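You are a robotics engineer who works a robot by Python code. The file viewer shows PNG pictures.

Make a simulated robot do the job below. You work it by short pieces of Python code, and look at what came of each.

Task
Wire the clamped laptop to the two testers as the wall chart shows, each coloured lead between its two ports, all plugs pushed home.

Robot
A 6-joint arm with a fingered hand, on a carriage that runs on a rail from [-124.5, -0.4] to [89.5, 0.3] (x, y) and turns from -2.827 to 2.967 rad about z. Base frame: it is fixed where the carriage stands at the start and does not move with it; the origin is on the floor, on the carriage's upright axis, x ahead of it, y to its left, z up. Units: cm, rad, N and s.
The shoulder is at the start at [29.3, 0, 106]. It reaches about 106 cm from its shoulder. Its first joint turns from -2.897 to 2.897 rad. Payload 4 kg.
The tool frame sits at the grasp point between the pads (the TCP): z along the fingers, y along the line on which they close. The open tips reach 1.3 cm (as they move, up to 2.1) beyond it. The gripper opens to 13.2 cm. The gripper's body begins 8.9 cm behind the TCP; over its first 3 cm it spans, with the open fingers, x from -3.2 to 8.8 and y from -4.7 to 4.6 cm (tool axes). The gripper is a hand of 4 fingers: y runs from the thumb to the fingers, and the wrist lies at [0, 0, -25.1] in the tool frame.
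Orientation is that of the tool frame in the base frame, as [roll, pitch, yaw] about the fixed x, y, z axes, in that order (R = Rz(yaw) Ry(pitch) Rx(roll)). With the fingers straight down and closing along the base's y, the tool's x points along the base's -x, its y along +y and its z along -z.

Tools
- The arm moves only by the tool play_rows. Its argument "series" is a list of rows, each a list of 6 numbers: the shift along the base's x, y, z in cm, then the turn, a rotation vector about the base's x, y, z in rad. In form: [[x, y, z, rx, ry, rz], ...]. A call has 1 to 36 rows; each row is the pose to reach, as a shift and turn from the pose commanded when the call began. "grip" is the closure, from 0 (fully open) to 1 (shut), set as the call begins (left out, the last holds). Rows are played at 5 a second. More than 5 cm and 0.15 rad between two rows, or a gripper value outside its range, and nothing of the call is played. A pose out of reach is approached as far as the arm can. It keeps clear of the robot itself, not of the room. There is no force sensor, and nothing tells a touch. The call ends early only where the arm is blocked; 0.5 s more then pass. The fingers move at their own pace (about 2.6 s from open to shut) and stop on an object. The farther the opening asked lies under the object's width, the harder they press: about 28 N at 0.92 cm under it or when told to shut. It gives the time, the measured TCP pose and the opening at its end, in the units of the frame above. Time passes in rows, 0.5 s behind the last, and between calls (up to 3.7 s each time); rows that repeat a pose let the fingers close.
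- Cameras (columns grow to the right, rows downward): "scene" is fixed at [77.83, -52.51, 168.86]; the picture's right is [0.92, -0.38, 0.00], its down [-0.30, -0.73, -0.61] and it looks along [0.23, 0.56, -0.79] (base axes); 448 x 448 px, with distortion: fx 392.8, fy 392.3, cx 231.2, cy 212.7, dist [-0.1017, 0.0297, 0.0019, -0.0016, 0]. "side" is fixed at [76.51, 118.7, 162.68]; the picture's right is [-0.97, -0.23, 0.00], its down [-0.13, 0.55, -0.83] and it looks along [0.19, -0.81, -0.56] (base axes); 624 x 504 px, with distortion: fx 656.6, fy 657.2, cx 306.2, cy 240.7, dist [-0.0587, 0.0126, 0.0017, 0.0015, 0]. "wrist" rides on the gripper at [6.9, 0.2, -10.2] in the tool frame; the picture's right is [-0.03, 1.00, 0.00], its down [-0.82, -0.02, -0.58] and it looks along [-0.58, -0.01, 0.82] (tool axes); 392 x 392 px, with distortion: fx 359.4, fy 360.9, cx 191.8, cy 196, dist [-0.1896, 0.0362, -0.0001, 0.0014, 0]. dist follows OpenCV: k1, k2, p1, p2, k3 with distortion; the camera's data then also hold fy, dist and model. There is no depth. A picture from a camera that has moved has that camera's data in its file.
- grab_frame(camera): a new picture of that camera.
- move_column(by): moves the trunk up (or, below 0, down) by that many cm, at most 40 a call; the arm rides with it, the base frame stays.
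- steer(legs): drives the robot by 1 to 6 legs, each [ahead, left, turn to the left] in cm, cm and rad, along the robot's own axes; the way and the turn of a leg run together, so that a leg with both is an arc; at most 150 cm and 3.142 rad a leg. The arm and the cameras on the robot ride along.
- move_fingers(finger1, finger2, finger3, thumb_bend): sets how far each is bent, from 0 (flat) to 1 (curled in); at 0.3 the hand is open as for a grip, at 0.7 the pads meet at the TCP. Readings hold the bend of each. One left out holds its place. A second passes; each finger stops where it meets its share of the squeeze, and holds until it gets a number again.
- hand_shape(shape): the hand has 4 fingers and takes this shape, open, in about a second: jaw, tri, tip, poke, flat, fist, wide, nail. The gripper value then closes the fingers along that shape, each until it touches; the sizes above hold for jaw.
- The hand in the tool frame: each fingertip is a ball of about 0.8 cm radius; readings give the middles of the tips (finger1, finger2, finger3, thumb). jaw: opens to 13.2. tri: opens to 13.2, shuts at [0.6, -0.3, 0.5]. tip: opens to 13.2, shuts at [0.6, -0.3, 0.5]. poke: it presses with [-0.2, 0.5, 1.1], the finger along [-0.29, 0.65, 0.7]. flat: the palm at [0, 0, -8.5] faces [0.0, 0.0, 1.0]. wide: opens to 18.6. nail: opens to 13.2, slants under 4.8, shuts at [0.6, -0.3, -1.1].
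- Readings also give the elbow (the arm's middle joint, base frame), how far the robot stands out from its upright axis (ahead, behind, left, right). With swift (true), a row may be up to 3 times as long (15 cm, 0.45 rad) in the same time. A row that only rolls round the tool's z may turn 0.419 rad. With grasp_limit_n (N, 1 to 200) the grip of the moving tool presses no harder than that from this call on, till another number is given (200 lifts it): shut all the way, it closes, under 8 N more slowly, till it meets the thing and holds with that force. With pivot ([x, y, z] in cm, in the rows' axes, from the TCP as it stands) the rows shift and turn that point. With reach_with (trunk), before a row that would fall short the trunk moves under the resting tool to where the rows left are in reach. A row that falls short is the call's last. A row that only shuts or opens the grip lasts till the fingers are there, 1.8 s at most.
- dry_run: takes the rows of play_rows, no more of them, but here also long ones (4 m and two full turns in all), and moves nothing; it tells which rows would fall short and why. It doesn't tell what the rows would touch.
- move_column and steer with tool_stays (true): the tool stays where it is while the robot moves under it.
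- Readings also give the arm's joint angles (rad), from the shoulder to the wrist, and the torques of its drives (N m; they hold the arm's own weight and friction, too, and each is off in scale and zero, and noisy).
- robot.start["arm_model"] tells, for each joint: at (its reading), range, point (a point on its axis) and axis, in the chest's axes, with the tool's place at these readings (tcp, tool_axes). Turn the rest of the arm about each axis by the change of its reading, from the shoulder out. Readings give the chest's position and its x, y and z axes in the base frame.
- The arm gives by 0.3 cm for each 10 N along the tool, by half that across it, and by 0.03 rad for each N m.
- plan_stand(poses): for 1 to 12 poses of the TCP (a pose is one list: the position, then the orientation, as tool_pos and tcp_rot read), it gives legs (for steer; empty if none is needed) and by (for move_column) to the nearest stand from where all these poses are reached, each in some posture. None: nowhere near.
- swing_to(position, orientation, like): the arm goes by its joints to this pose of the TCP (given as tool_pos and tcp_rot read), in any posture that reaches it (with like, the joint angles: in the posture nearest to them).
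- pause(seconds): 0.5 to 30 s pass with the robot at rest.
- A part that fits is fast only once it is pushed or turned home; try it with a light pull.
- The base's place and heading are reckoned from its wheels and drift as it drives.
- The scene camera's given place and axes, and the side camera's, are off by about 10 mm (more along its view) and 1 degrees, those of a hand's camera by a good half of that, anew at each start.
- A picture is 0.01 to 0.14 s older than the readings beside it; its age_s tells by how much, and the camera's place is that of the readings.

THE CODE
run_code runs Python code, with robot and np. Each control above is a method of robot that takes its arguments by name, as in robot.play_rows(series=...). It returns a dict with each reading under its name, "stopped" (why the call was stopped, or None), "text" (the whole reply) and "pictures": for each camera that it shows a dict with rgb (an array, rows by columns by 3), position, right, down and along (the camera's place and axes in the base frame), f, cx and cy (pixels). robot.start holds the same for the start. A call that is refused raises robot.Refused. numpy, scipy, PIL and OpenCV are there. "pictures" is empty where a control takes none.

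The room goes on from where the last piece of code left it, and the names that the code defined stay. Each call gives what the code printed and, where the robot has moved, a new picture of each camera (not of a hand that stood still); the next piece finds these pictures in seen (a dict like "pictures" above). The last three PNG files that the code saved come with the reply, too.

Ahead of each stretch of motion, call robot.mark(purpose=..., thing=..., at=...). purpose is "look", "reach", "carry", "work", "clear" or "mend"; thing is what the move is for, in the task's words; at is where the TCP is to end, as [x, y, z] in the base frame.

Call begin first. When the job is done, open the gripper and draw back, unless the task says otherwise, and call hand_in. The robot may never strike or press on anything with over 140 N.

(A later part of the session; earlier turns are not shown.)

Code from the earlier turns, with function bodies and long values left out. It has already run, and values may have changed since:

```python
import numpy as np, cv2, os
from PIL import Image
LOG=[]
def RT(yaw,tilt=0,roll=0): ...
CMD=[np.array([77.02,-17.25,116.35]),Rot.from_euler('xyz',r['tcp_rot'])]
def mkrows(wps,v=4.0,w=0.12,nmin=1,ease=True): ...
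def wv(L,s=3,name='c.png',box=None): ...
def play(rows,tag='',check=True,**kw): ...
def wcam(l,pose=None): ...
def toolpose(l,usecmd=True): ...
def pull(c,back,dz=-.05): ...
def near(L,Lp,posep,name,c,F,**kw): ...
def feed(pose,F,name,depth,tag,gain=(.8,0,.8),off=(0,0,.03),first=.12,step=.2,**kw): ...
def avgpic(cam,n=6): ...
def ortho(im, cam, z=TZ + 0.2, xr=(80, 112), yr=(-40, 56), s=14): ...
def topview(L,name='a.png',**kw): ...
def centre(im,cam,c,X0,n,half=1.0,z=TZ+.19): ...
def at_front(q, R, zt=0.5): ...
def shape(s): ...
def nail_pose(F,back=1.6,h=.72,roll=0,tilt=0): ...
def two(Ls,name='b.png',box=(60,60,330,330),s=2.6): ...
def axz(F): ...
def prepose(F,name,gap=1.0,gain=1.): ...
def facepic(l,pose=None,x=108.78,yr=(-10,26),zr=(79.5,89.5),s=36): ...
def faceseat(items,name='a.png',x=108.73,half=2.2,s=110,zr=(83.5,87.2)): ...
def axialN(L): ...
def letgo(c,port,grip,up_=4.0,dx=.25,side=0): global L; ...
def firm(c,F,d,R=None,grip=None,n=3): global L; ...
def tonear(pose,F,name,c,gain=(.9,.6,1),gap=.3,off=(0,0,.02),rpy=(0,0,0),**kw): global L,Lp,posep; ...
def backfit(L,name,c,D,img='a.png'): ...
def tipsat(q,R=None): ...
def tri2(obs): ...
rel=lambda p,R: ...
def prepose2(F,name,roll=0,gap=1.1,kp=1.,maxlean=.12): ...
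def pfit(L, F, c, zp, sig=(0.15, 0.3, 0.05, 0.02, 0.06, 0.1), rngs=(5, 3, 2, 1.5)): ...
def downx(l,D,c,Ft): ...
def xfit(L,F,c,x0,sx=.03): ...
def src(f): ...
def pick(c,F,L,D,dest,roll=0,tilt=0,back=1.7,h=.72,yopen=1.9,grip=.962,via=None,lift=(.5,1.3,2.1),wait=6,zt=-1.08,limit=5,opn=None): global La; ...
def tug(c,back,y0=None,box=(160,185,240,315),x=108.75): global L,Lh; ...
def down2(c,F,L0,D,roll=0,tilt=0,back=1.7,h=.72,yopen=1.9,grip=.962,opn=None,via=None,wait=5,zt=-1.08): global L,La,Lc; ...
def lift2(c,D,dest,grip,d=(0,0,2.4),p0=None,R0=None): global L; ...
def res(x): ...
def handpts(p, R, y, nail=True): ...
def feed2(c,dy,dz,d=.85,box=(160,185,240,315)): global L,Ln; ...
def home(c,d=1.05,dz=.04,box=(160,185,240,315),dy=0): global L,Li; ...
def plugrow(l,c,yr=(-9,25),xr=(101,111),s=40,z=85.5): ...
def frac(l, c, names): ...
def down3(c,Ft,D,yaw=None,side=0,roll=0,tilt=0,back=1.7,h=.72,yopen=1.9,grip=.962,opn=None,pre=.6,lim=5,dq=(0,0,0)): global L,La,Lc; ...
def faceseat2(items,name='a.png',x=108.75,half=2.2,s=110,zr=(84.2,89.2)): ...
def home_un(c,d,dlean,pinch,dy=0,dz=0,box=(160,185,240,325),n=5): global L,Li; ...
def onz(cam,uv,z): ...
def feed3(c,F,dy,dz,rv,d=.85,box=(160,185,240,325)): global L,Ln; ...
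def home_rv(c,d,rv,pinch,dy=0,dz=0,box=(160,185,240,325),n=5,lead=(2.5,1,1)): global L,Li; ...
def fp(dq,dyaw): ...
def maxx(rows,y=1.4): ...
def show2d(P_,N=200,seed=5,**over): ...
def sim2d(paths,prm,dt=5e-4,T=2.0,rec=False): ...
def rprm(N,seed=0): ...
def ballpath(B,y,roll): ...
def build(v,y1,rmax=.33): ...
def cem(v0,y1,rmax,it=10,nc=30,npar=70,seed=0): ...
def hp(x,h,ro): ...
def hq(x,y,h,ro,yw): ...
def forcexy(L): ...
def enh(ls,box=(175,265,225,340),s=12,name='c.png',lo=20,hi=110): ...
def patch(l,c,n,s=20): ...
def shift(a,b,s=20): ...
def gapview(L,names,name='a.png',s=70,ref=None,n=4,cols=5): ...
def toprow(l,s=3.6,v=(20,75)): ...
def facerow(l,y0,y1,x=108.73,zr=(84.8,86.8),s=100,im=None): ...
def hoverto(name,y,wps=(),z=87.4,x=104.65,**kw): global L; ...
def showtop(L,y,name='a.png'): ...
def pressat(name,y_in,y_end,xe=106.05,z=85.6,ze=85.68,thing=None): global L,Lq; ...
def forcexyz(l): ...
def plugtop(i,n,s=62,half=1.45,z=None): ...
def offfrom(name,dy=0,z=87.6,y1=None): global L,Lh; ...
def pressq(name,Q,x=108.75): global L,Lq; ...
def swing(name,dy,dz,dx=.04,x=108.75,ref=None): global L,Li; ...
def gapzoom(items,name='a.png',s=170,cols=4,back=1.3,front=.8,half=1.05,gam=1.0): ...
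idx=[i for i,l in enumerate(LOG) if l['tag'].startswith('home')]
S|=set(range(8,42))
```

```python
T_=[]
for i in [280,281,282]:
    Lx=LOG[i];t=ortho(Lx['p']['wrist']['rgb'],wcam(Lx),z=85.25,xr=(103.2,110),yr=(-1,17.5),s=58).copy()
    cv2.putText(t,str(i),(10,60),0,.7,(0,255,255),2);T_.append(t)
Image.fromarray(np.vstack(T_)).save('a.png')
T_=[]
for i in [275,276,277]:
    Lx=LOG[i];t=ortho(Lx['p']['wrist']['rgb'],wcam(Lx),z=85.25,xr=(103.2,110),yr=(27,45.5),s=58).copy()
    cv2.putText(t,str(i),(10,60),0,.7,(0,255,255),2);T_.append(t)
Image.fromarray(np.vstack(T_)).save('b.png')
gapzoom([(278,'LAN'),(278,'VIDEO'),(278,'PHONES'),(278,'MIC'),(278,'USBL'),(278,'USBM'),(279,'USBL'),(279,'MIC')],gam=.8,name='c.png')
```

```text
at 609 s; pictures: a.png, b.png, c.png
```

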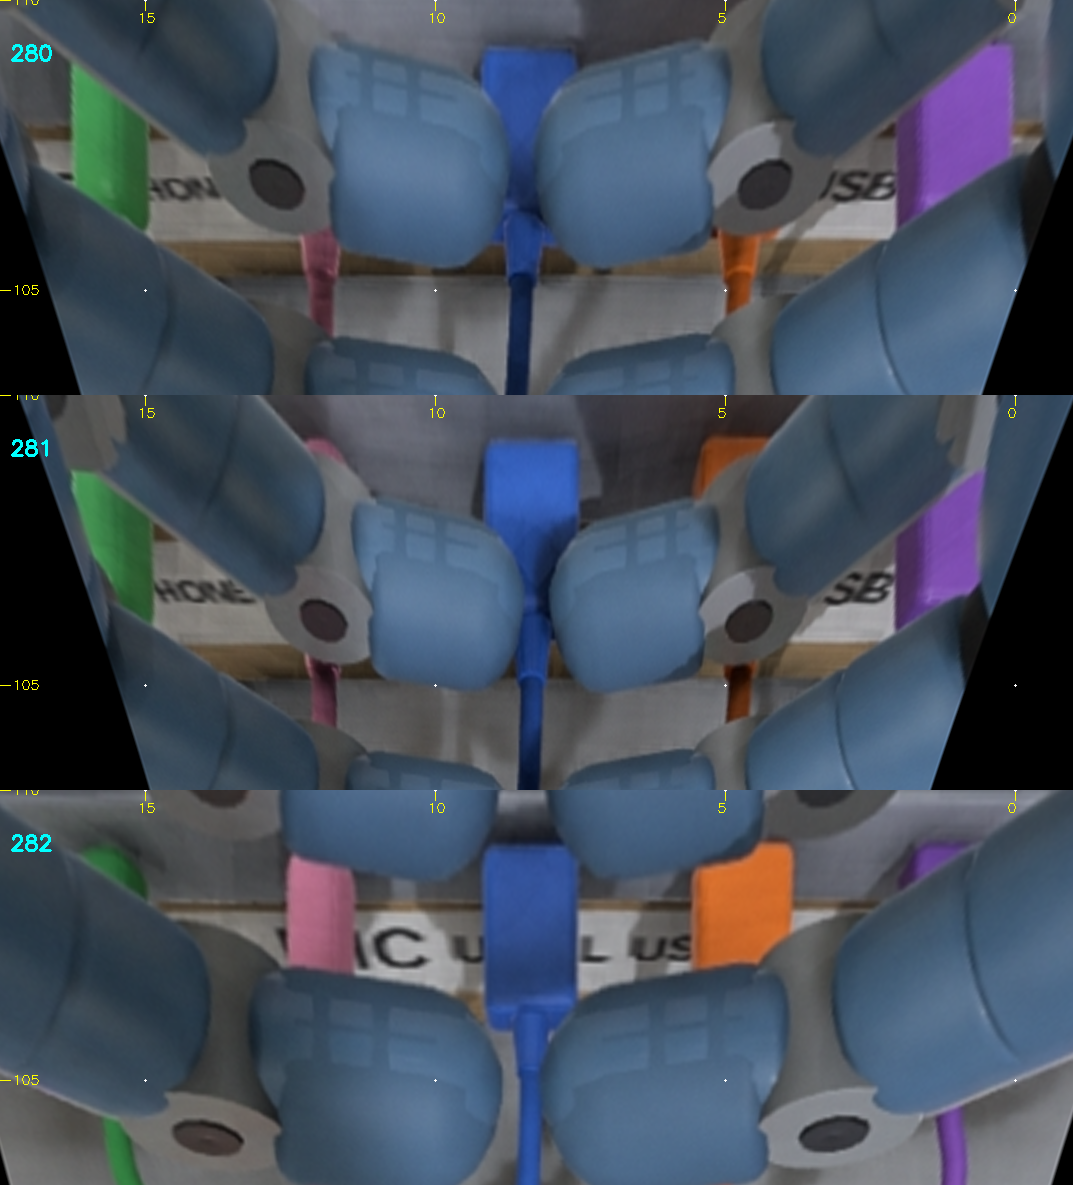

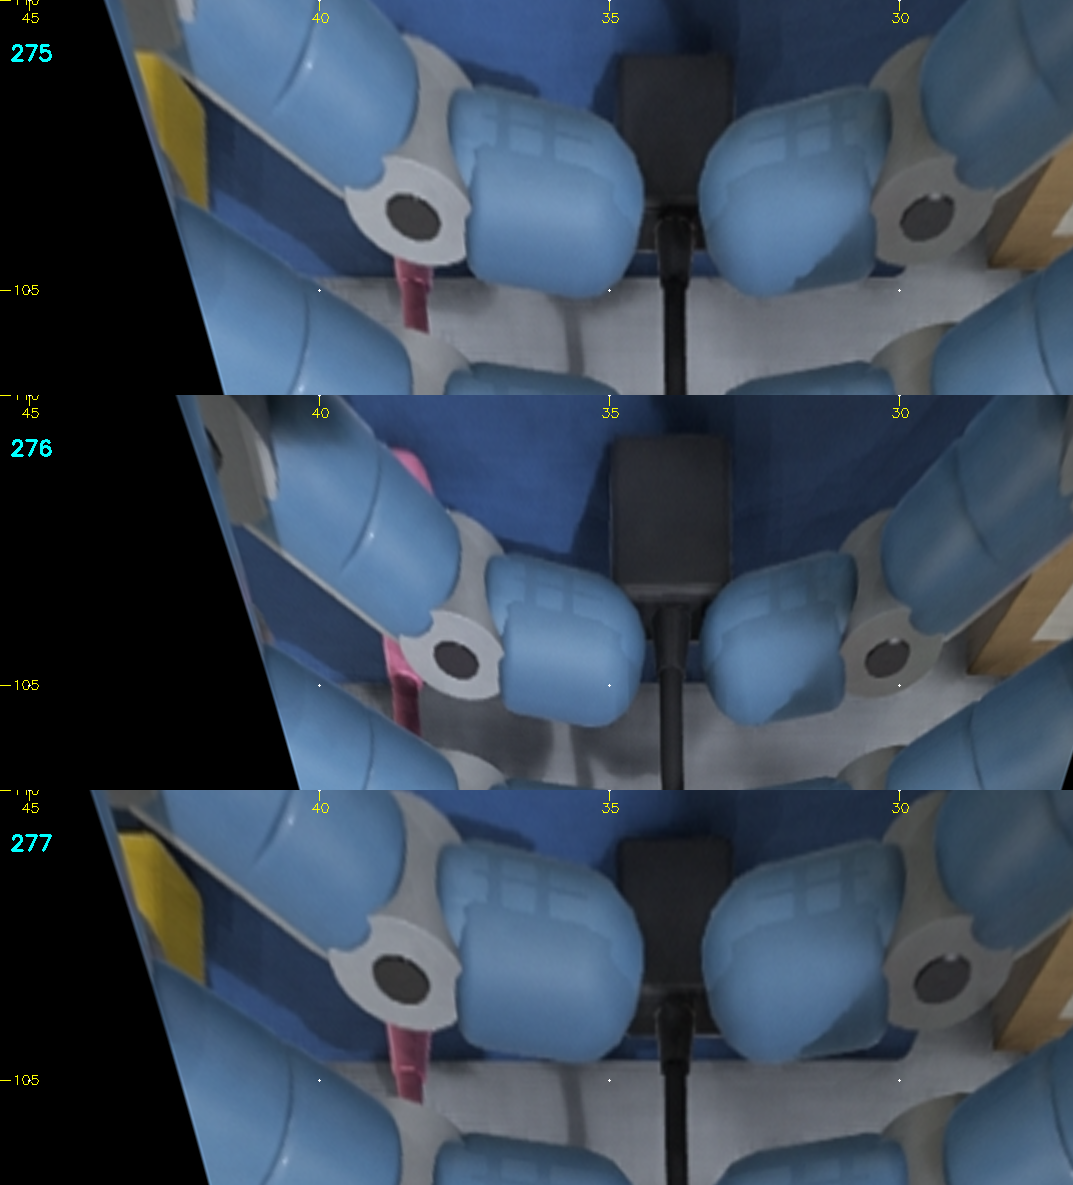

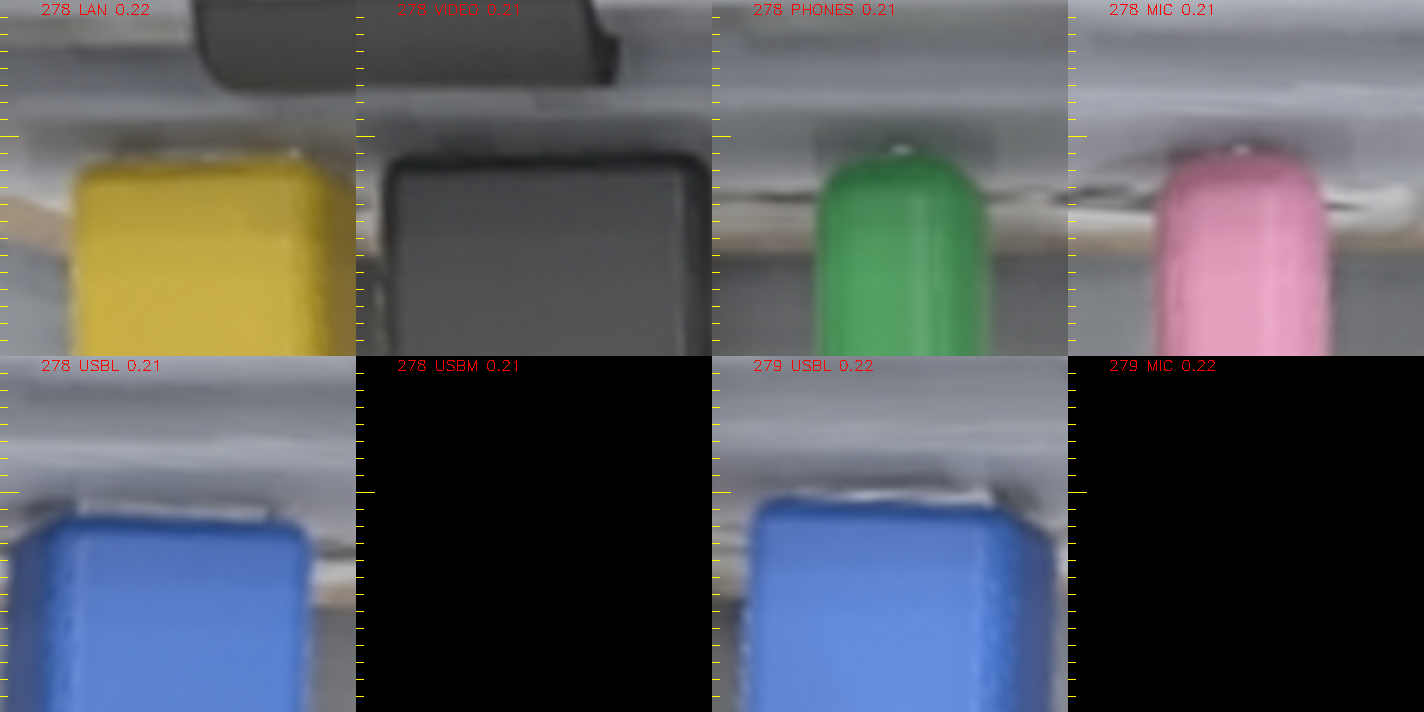

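```python
names=[k for k,v in globals().items() if callable(v) and getattr(v,'__module__',None) in (None,'__main__','builtins') and not k.startswith('_')]
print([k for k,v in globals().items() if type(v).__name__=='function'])
faceseat2([(178,-28.82),(179,-28.82),(180,-28.82),(215,-33.42),(217,-33.42),(218,-33.42),(226,-24.22),(227,-24.22),(228,-24.22)],name='a.png',zr=(84.6,88.2))
faceseat2([(198,-15.02),(199,-15.02),(200,-15.02),(188,-19.62),(189,-19.62),(190,-19.62)],name='b.png',zr=(84.6,88.2))
```

```text
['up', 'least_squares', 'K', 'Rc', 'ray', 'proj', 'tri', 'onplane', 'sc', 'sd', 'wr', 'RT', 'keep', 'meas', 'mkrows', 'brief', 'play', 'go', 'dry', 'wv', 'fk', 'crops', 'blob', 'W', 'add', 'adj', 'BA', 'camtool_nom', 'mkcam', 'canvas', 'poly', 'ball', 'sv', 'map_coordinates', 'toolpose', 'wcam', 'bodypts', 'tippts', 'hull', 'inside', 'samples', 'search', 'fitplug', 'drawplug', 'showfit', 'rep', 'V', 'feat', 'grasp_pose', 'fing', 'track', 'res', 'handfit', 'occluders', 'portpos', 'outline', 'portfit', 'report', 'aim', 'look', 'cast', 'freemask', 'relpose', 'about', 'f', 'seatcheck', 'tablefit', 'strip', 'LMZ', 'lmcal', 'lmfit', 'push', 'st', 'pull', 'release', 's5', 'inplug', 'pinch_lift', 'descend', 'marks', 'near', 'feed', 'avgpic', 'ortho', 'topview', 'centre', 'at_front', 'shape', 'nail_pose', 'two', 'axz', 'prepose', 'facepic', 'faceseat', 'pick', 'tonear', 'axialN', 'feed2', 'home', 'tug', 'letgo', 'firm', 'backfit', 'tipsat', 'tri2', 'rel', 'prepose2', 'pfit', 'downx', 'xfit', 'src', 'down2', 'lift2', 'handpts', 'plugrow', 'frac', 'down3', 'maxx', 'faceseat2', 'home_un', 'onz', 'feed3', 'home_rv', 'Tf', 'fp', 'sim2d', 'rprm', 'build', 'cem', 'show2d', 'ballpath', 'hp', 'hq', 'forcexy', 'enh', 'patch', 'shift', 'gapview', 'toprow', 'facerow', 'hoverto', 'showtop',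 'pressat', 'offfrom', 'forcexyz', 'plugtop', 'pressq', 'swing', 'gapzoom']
at 609 s; pictures: a.png, b.png
```

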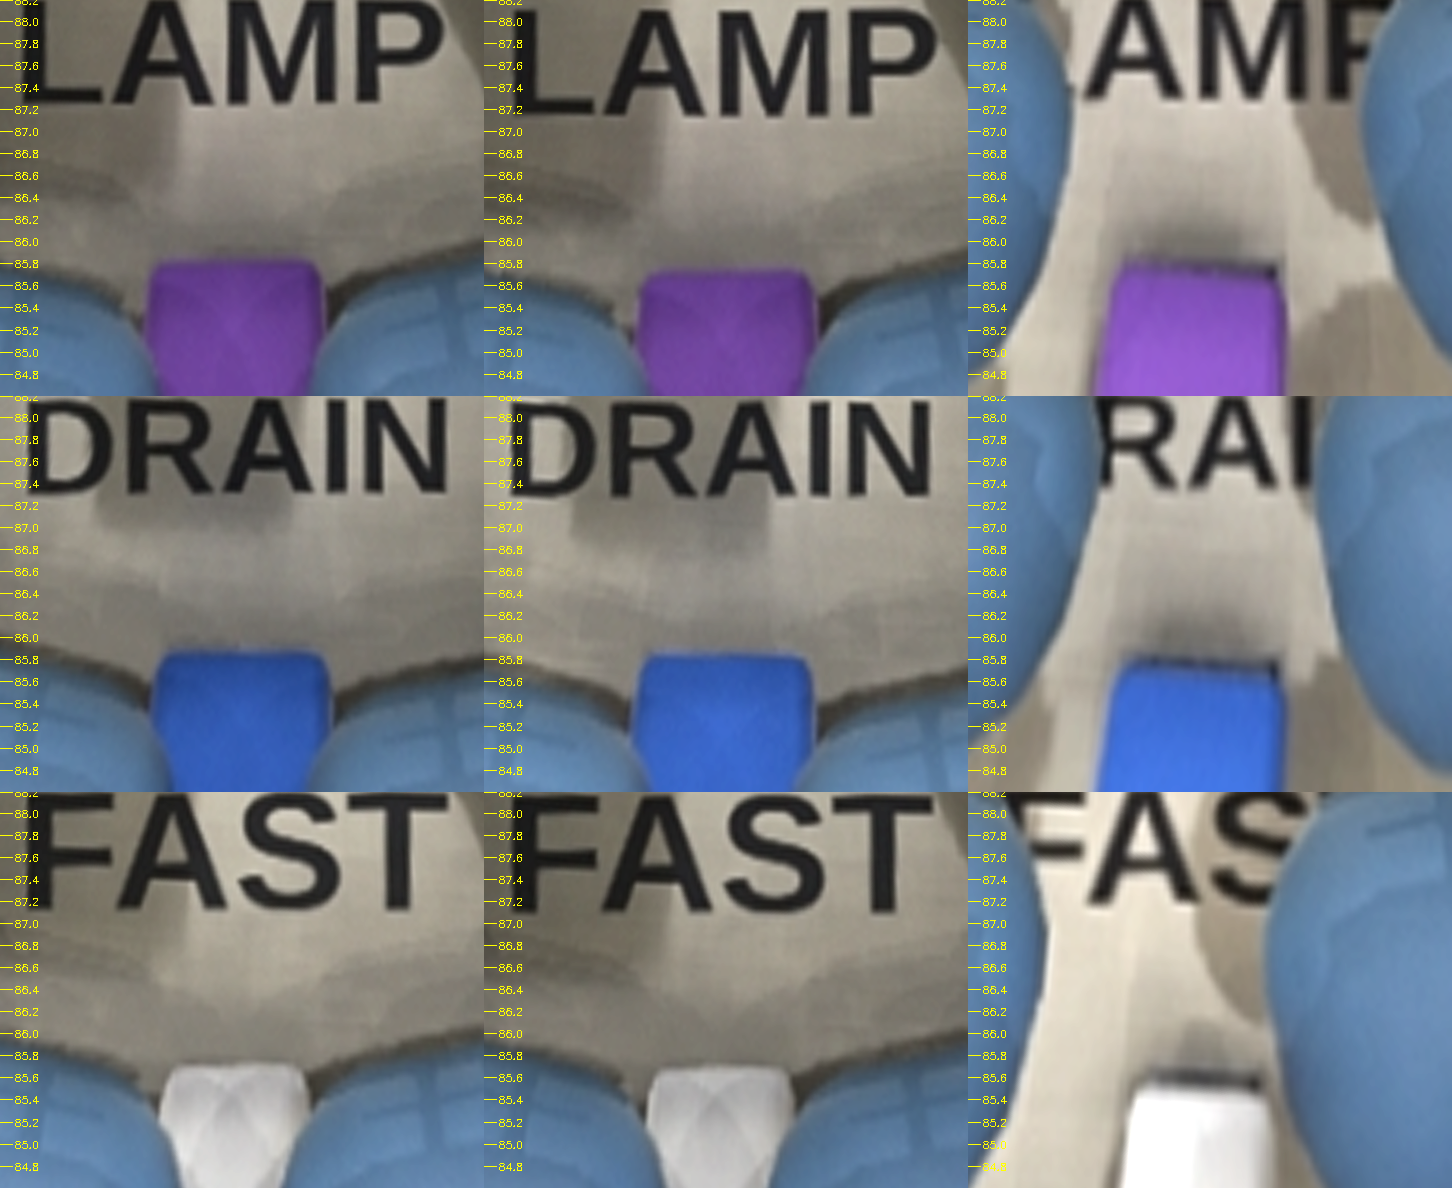

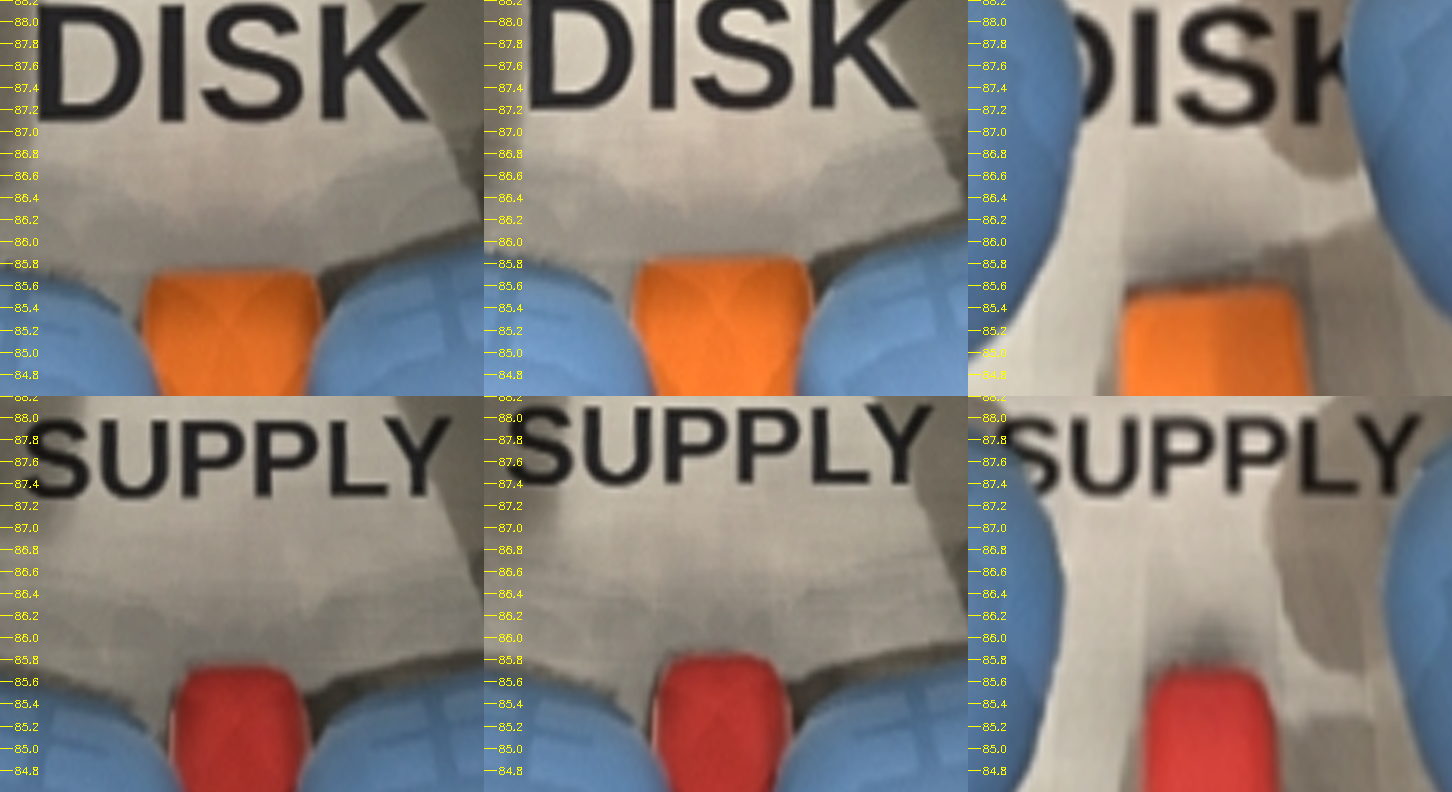

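```python
for i in [226,227,228,198,39,188,270,128,117]:
    l=LOG[i];p_,R_=toolpose(l);ft=np.array(l['r']['fingertips'])
    print(i,l['tag'],np.round(p_,2),l['r']['tcp_rot'],'tips',np.round(p_+R_.apply(ft),2).tolist())
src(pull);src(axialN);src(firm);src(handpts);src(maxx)
wv(LOG[227])
```

```text
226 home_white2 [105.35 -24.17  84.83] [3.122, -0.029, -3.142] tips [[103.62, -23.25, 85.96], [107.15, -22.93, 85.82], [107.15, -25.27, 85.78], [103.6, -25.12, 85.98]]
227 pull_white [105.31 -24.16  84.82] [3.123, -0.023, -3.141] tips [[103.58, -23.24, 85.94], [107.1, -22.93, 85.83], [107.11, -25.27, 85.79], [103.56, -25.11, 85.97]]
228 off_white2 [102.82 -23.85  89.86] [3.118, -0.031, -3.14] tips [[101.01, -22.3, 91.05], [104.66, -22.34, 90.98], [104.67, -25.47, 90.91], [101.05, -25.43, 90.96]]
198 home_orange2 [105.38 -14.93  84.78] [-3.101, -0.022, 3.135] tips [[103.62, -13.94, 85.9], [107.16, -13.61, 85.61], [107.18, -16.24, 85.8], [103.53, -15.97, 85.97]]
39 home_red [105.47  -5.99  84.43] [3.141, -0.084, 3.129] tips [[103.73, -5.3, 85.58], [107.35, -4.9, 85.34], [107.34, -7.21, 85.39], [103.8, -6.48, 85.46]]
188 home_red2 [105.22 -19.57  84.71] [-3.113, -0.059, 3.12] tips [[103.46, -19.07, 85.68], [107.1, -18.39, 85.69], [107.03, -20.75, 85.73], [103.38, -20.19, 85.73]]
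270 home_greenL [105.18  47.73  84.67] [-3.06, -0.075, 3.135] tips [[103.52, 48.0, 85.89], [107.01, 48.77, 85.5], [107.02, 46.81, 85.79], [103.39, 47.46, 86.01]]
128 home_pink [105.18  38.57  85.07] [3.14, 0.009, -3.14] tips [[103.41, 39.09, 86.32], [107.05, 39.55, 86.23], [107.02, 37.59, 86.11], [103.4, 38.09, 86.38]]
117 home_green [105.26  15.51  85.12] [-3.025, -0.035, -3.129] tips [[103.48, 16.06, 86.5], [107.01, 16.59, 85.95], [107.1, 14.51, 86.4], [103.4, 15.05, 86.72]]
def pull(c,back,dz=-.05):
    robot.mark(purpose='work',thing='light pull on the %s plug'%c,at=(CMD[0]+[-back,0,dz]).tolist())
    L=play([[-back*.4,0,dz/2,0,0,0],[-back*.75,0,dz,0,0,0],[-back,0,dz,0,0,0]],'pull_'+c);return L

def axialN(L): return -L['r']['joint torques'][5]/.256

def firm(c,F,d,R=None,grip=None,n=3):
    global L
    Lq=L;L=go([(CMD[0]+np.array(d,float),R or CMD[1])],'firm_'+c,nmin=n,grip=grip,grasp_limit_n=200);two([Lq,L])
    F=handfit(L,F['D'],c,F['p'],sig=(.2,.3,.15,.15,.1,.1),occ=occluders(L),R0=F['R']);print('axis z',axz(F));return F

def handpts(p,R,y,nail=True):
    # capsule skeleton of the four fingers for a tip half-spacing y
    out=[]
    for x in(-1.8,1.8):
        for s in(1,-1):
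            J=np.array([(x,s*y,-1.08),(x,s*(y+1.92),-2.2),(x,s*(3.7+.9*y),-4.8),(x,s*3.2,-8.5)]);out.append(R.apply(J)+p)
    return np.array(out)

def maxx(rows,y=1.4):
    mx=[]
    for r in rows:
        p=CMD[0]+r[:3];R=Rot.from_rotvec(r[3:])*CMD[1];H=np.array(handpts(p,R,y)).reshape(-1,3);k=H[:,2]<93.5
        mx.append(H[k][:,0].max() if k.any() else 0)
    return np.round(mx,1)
at 609 s; pictures: c.png
```

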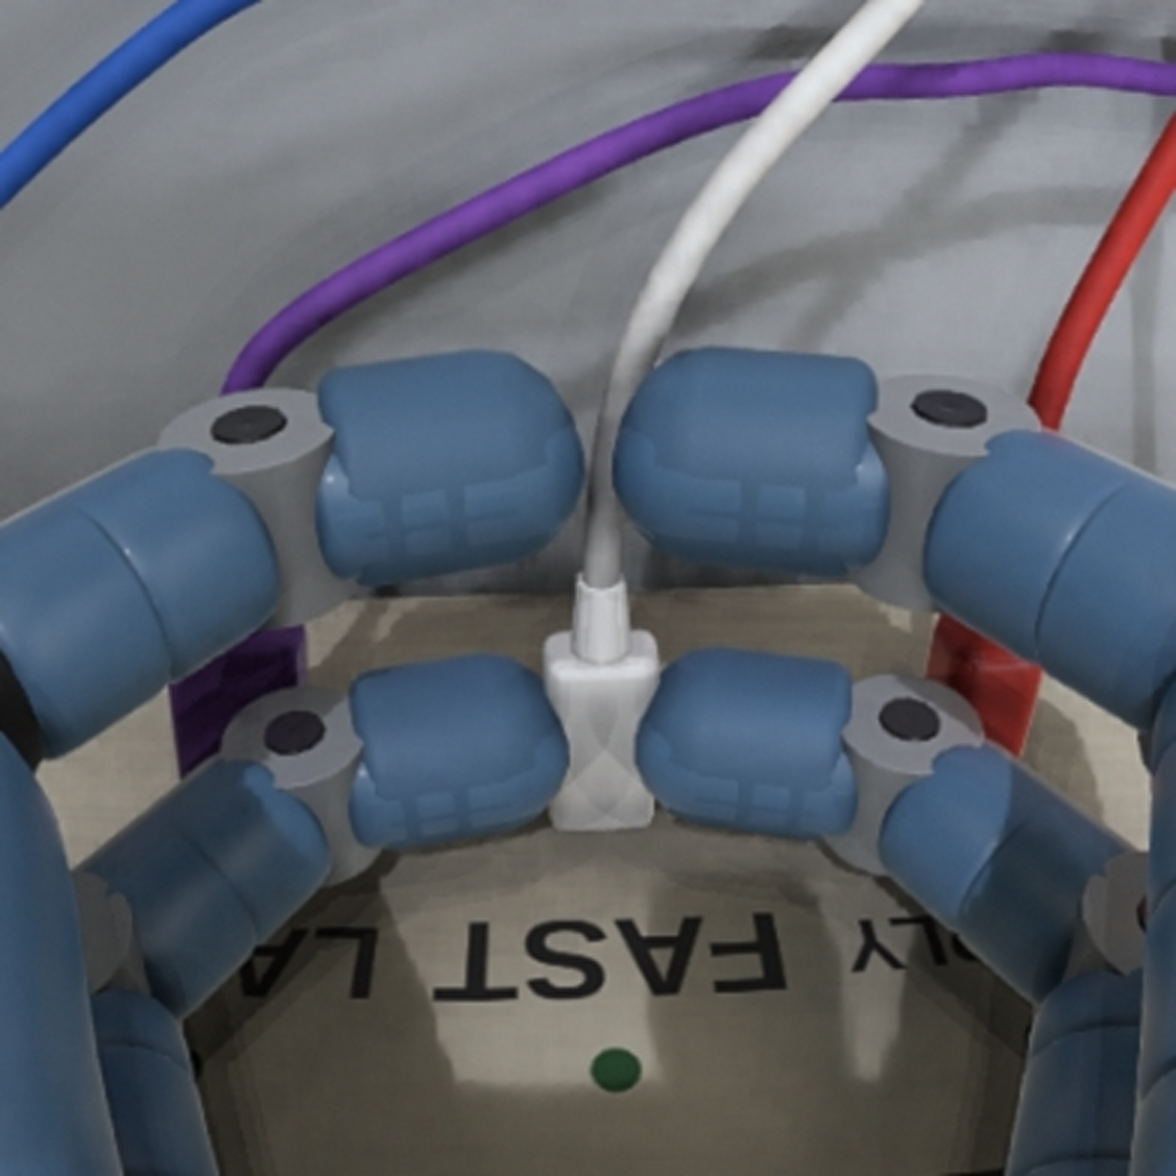

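```python
RG=RT(0,-.06);y0=-24.22
pg=at_front([106.95,y0-.08,85.7],RG,-1.08);print(pg)
robot.mark(purpose='reach',thing='white plug in FAST (light pull)',at=pg.tolist())
wps=[([106.2,y0-.1,95.4],RT(0,-.03)),([104.55,y0-.1,92.2],RG),([104.75,y0-.08,88.5],RG),(pg+[-.02,0,1.2],RG)]
rows=mkrows(wps,3.5,.13);print(maxx(rows,1.7))
for r_ in rows: print(np.round(CMD[0]+r_[:3],1),end=' ')
d=robot.dry_run(series=rows.tolist());print(d['text'][:200])
```

```text
[105.088 -24.3    84.73 ]
[  0.    0.    0.  106.4 106.6 107.  107.2]
[110.  -24.4  96. ] [107.7 -24.3  95.8] [105.6 -24.3  94.9] [104.6 -24.3  92.1] [104.7 -24.3  89.2] [104.9 -24.3  87. ] [105.1 -24.3  85.9] every row is in reach
fingertips at the last pose, as now bent (base frame): [[103.3, -23.3, 87.1], [106.9, -23.2, 86.9], [106.9, -25.2, 86.9], [103.3, -25.3, 87.1]]
at 609 s; pictures: scene, wrist, side
```

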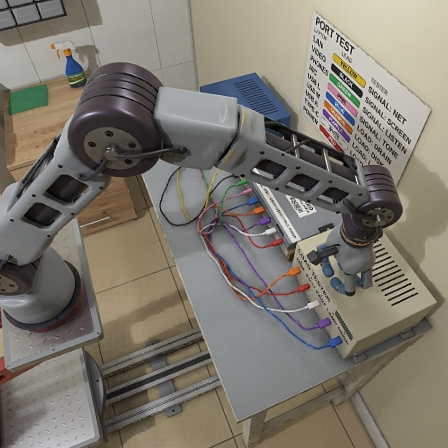

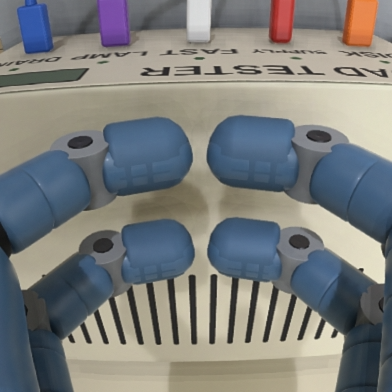

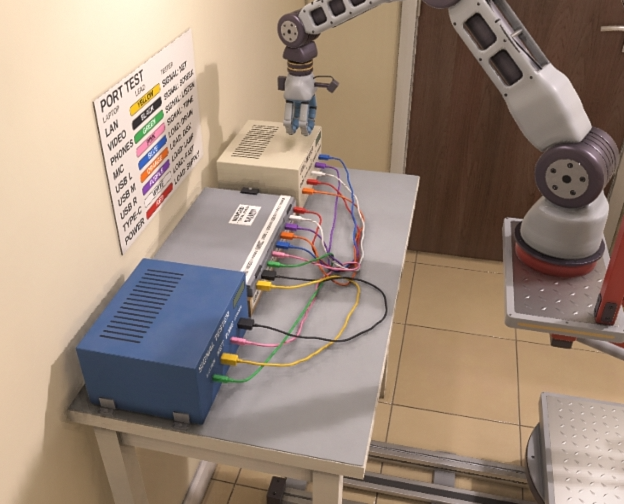

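```python
L=play(rows,'hover_fast2',grip=.862);print(forcexy(L));showtop(L,y0);p_,R_=toolpose(L);print(np.round(p_+R_.apply(np.array(L['r']['fingertips'])),2))
faceseat2([(L,y0)],name='b.png',zr=(84.4,88.4))
```

```text
{'stopped': None, 'time': 610.5, 'tool_pos': [105.01, -24.28, 86.03], 'tcp_rot': [3.136, -0.054, -3.141], 'width': 1.72, 'bend': [0.7, 0.7, 0.71, 0.54], 'fingertips': [[1.77, 1.72, -1.08], [-1.74, 1.72, -1.08], [-1.85, -1.71, -1.16], [1.79, -1.73, -1.09]], 'joint angles': [0.424, 0.709, 0.0, 1.669, -0.024, 0.817, -1.979], 'joint torques': [-0.16, -21.95, -0.23, -10.14, -0.01, -0.06, 0.02]}
cmd [105.068 -24.3    85.93 ] meas-cmd [-0.058  0.02   0.1  ] [0.006, -0.006, 0.0] log 304
[0.3 0.2]
tips [106.927 -24.257  87.085]
[[103.36 -22.54  87.29]
 [106.87 -22.54  87.1 ]
 [106.98 -25.97  87.15]
 [103.35 -25.99  87.28]]
at 610 s; pictures: scene, wrist, side, a.png, b.png
```

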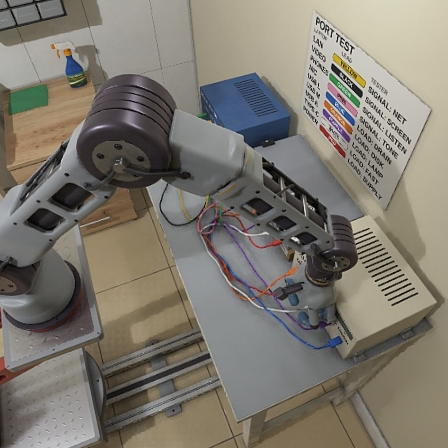

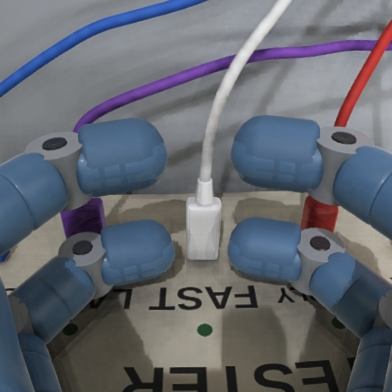

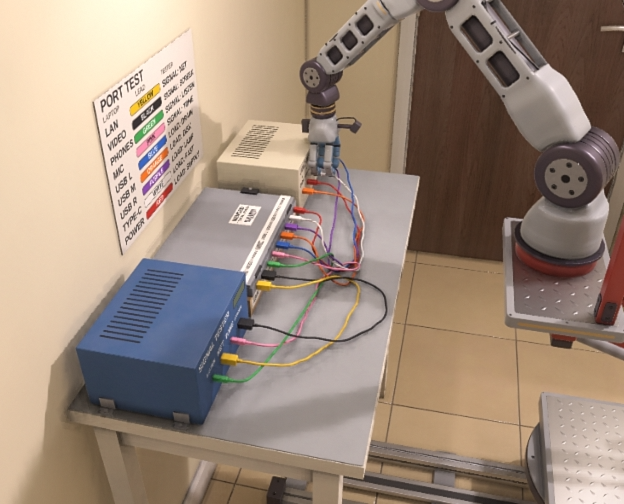

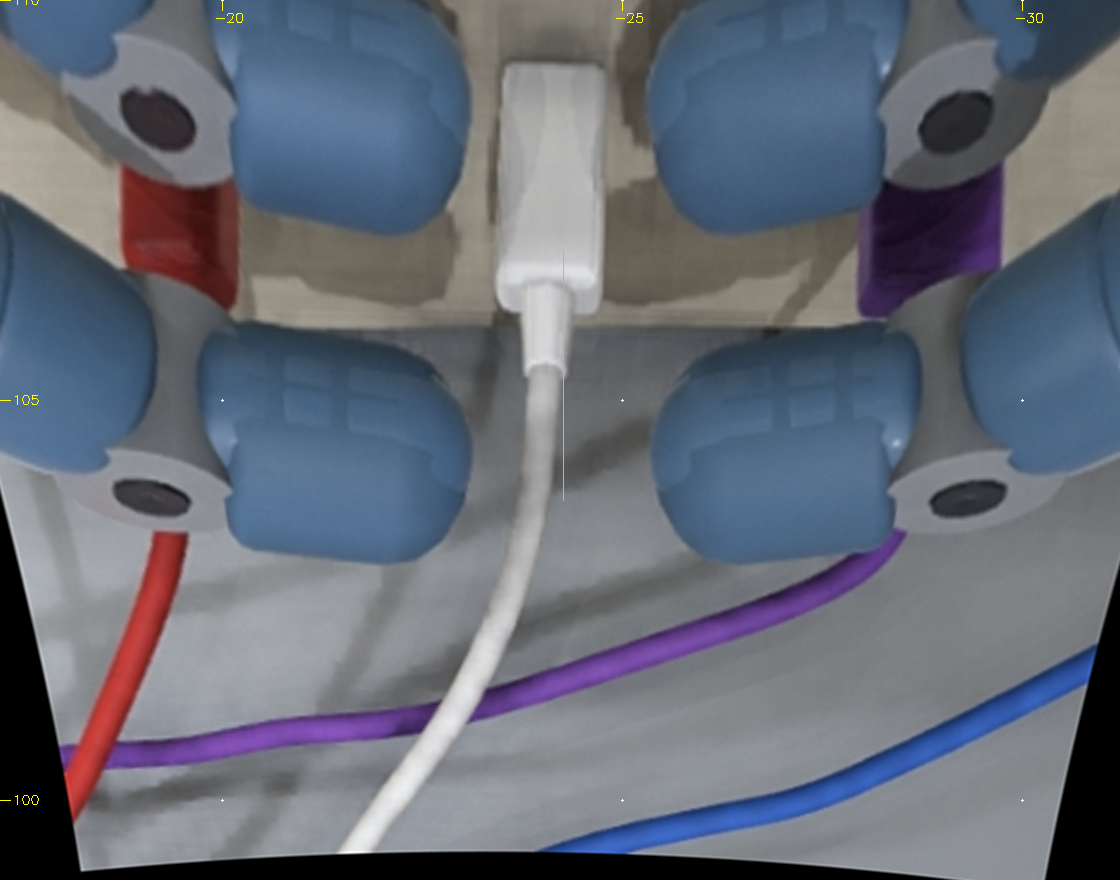

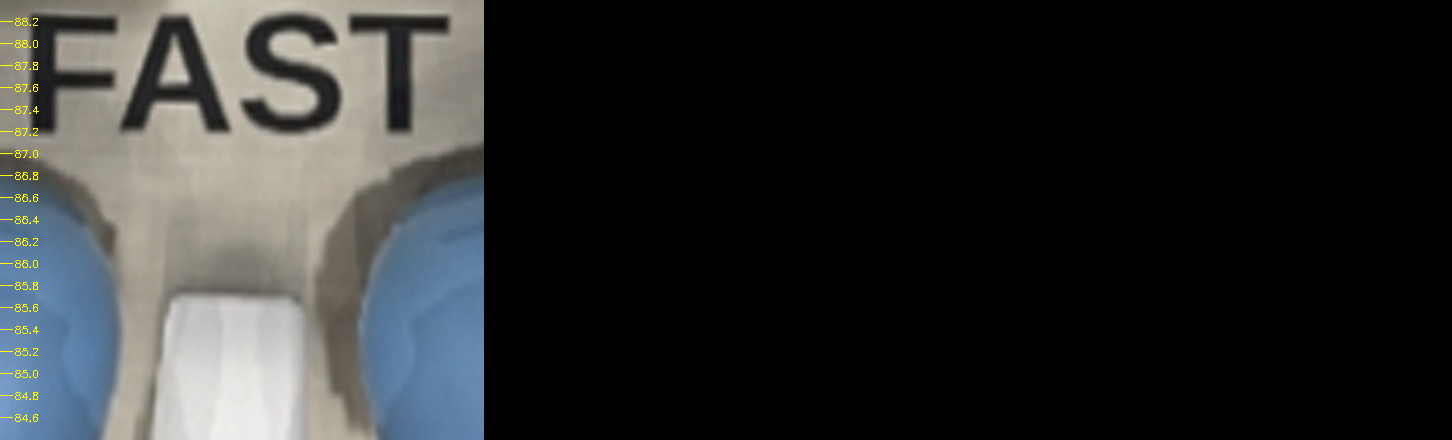

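```python
La=L
L=play([[.02,.1,-.8,0,0,0],[.03,.12,-1.36,0,0,0]],'down_fast2');print(forcexy(L));p_,R_=toolpose(L);print(np.round(p_+R_.apply(np.array(L['r']['fingertips'])),2))
showtop(L,y0);faceseat2([(La,y0),(L,y0)],name='b.png',zr=(84.4,88.4))
```

```text
{'stopped': None, 'time': 611.2, 'tool_pos': [105.02, -24.16, 84.77], 'tcp_rot': [3.132, -0.054, -3.137], 'width': 1.76, 'bend': [0.7, 0.71, 0.71, 0.54], 'fingertips': [[1.77, 1.72, -1.08], [-1.74, 1.72, -1.08], [-1.85, -1.71, -1.16], [1.79, -1.73, -1.09]], 'joint angles': [0.424, 0.73, 0.0, 1.672, -0.021, 0.794, -1.983], 'joint torques': [-0.26, -20.88, -0.12, -8.7, 0.14, -0.26, 0.01]}
cmd [105.098 -24.18   84.57 ] meas-cmd [-0.078  0.02   0.2  ] [0.01, -0.006, 0.004] log 305
[ 1.1 -0. ]
[[103.38 -22.45  85.98]
 [106.88 -22.44  85.79]
 [107.01 -25.87  85.83]
 [103.37 -25.9   85.96]]
tips [106.947 -24.159  85.772]
at 611 s; pictures: scene, wrist, side, a.png, b.png
```

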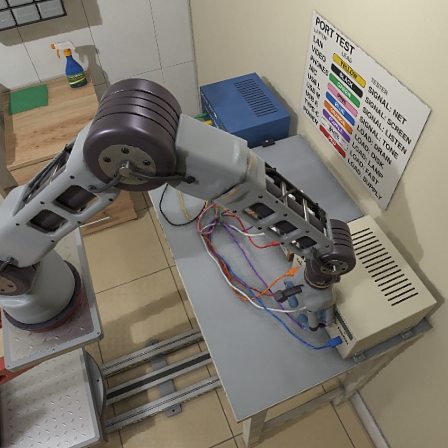

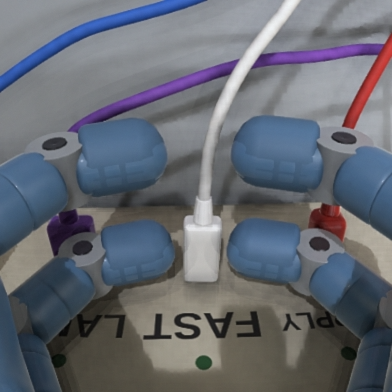

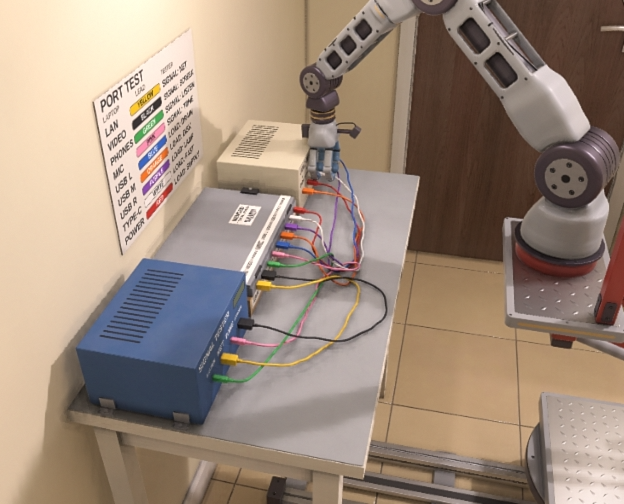

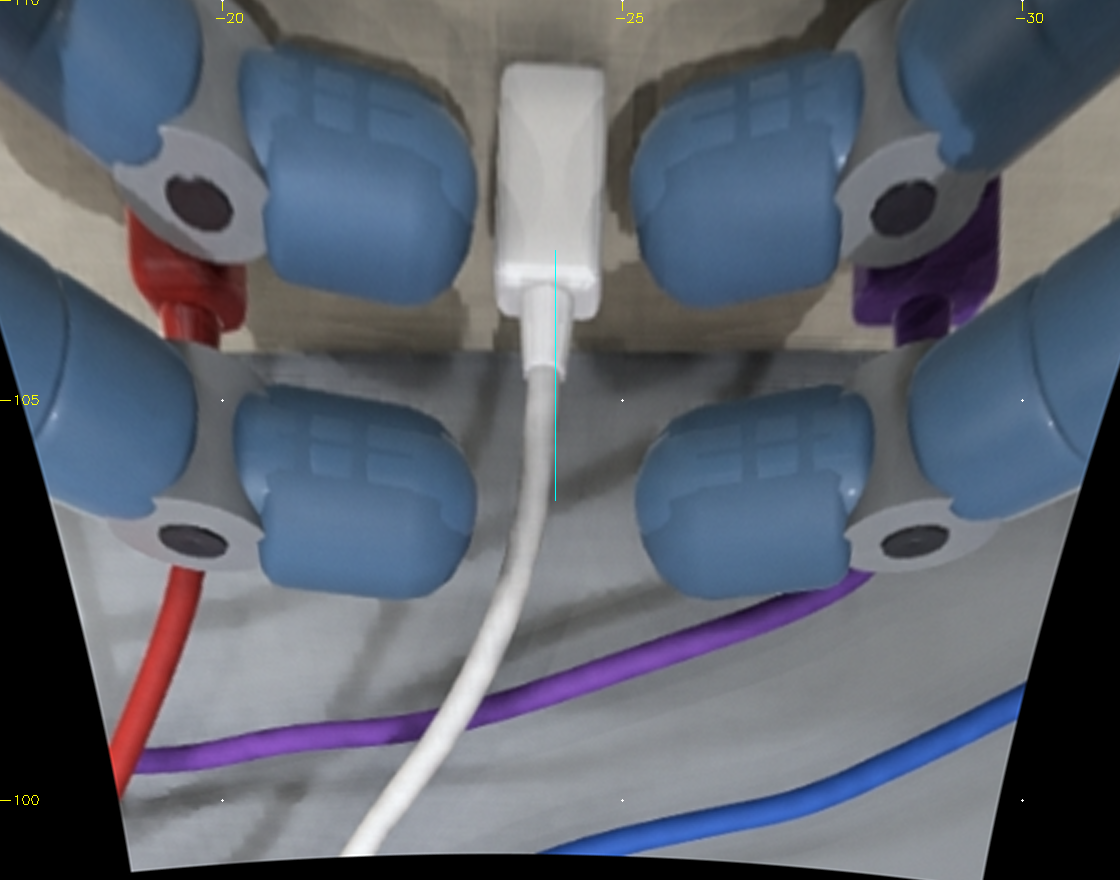

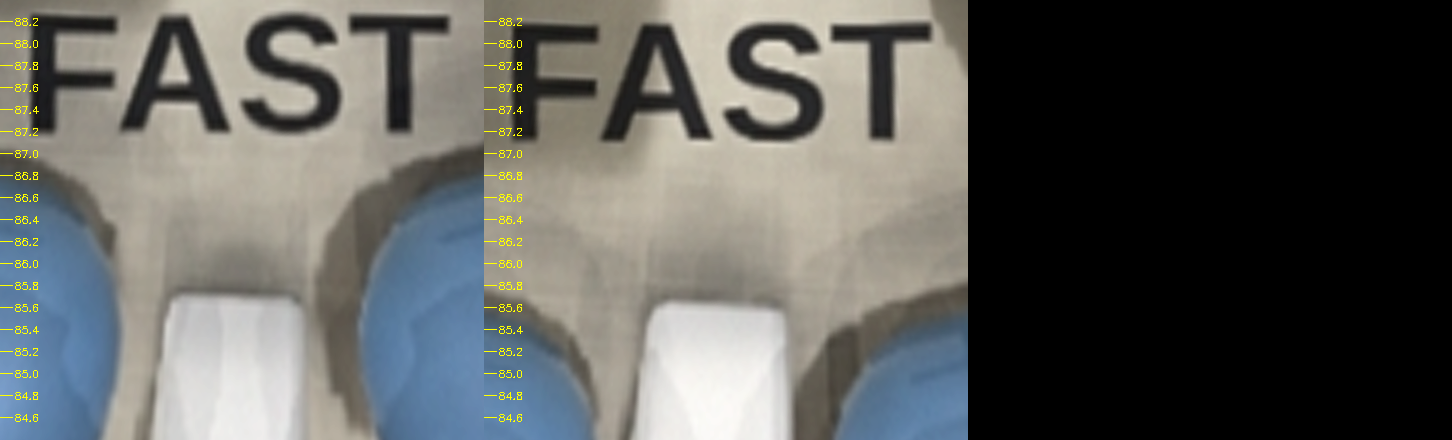

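```python
Lb=L
robot.mark(purpose='work',thing='white plug in FAST (light pull)',at=(CMD[0]+[-.25,0,.15]).tolist())
L=play([[0,.02,.15,0,0,0]]*3,'pinch_fast2',grip=1.0,grasp_limit_n=18);print(forcexy(L));p_,R_=toolpose(L);print(np.round(p_+R_.apply(np.array(L['r']['fingertips'])),2))
showtop(L,y0);faceseat2([(La,y0),(Lb,y0),(L,y0)],name='b.png',zr=(84.4,88.4))
```

```text
{'stopped': None, 'time': 612.3, 'tool_pos': [105.06, -24.15, 84.78], 'tcp_rot': [3.14, -0.055, -3.14], 'width': 0.39, 'bend': [0.75, 0.72, 0.72, 0.61], 'fingertips': [[1.89, 0.62, -0.95], [-1.84, 1.29, -1.26], [-1.8, -1.47, -1.11], [1.85, -0.86, -1.14]], 'joint angles': [0.421, 0.728, 0.0, 1.674, -0.03, 0.792, -1.97], 'joint torques': [-0.17, -21.79, -0.3, -9.41, 0.07, -0.11, -0.06]}
cmd [105.098 -24.16   84.72 ] meas-cmd [-0.038  0.01   0.06 ] [0.002, -0.005, 0.002] log 306
[0.5 0.1]
[[103.24 -23.54  85.87]
 [106.98 -22.87  85.98]
 [106.93 -25.63  85.82]
 [103.29 -25.02  86.06]]
tips [106.931 -24.155  85.797]
at 612 s; pictures: scene, wrist, side, a.png, b.png
```

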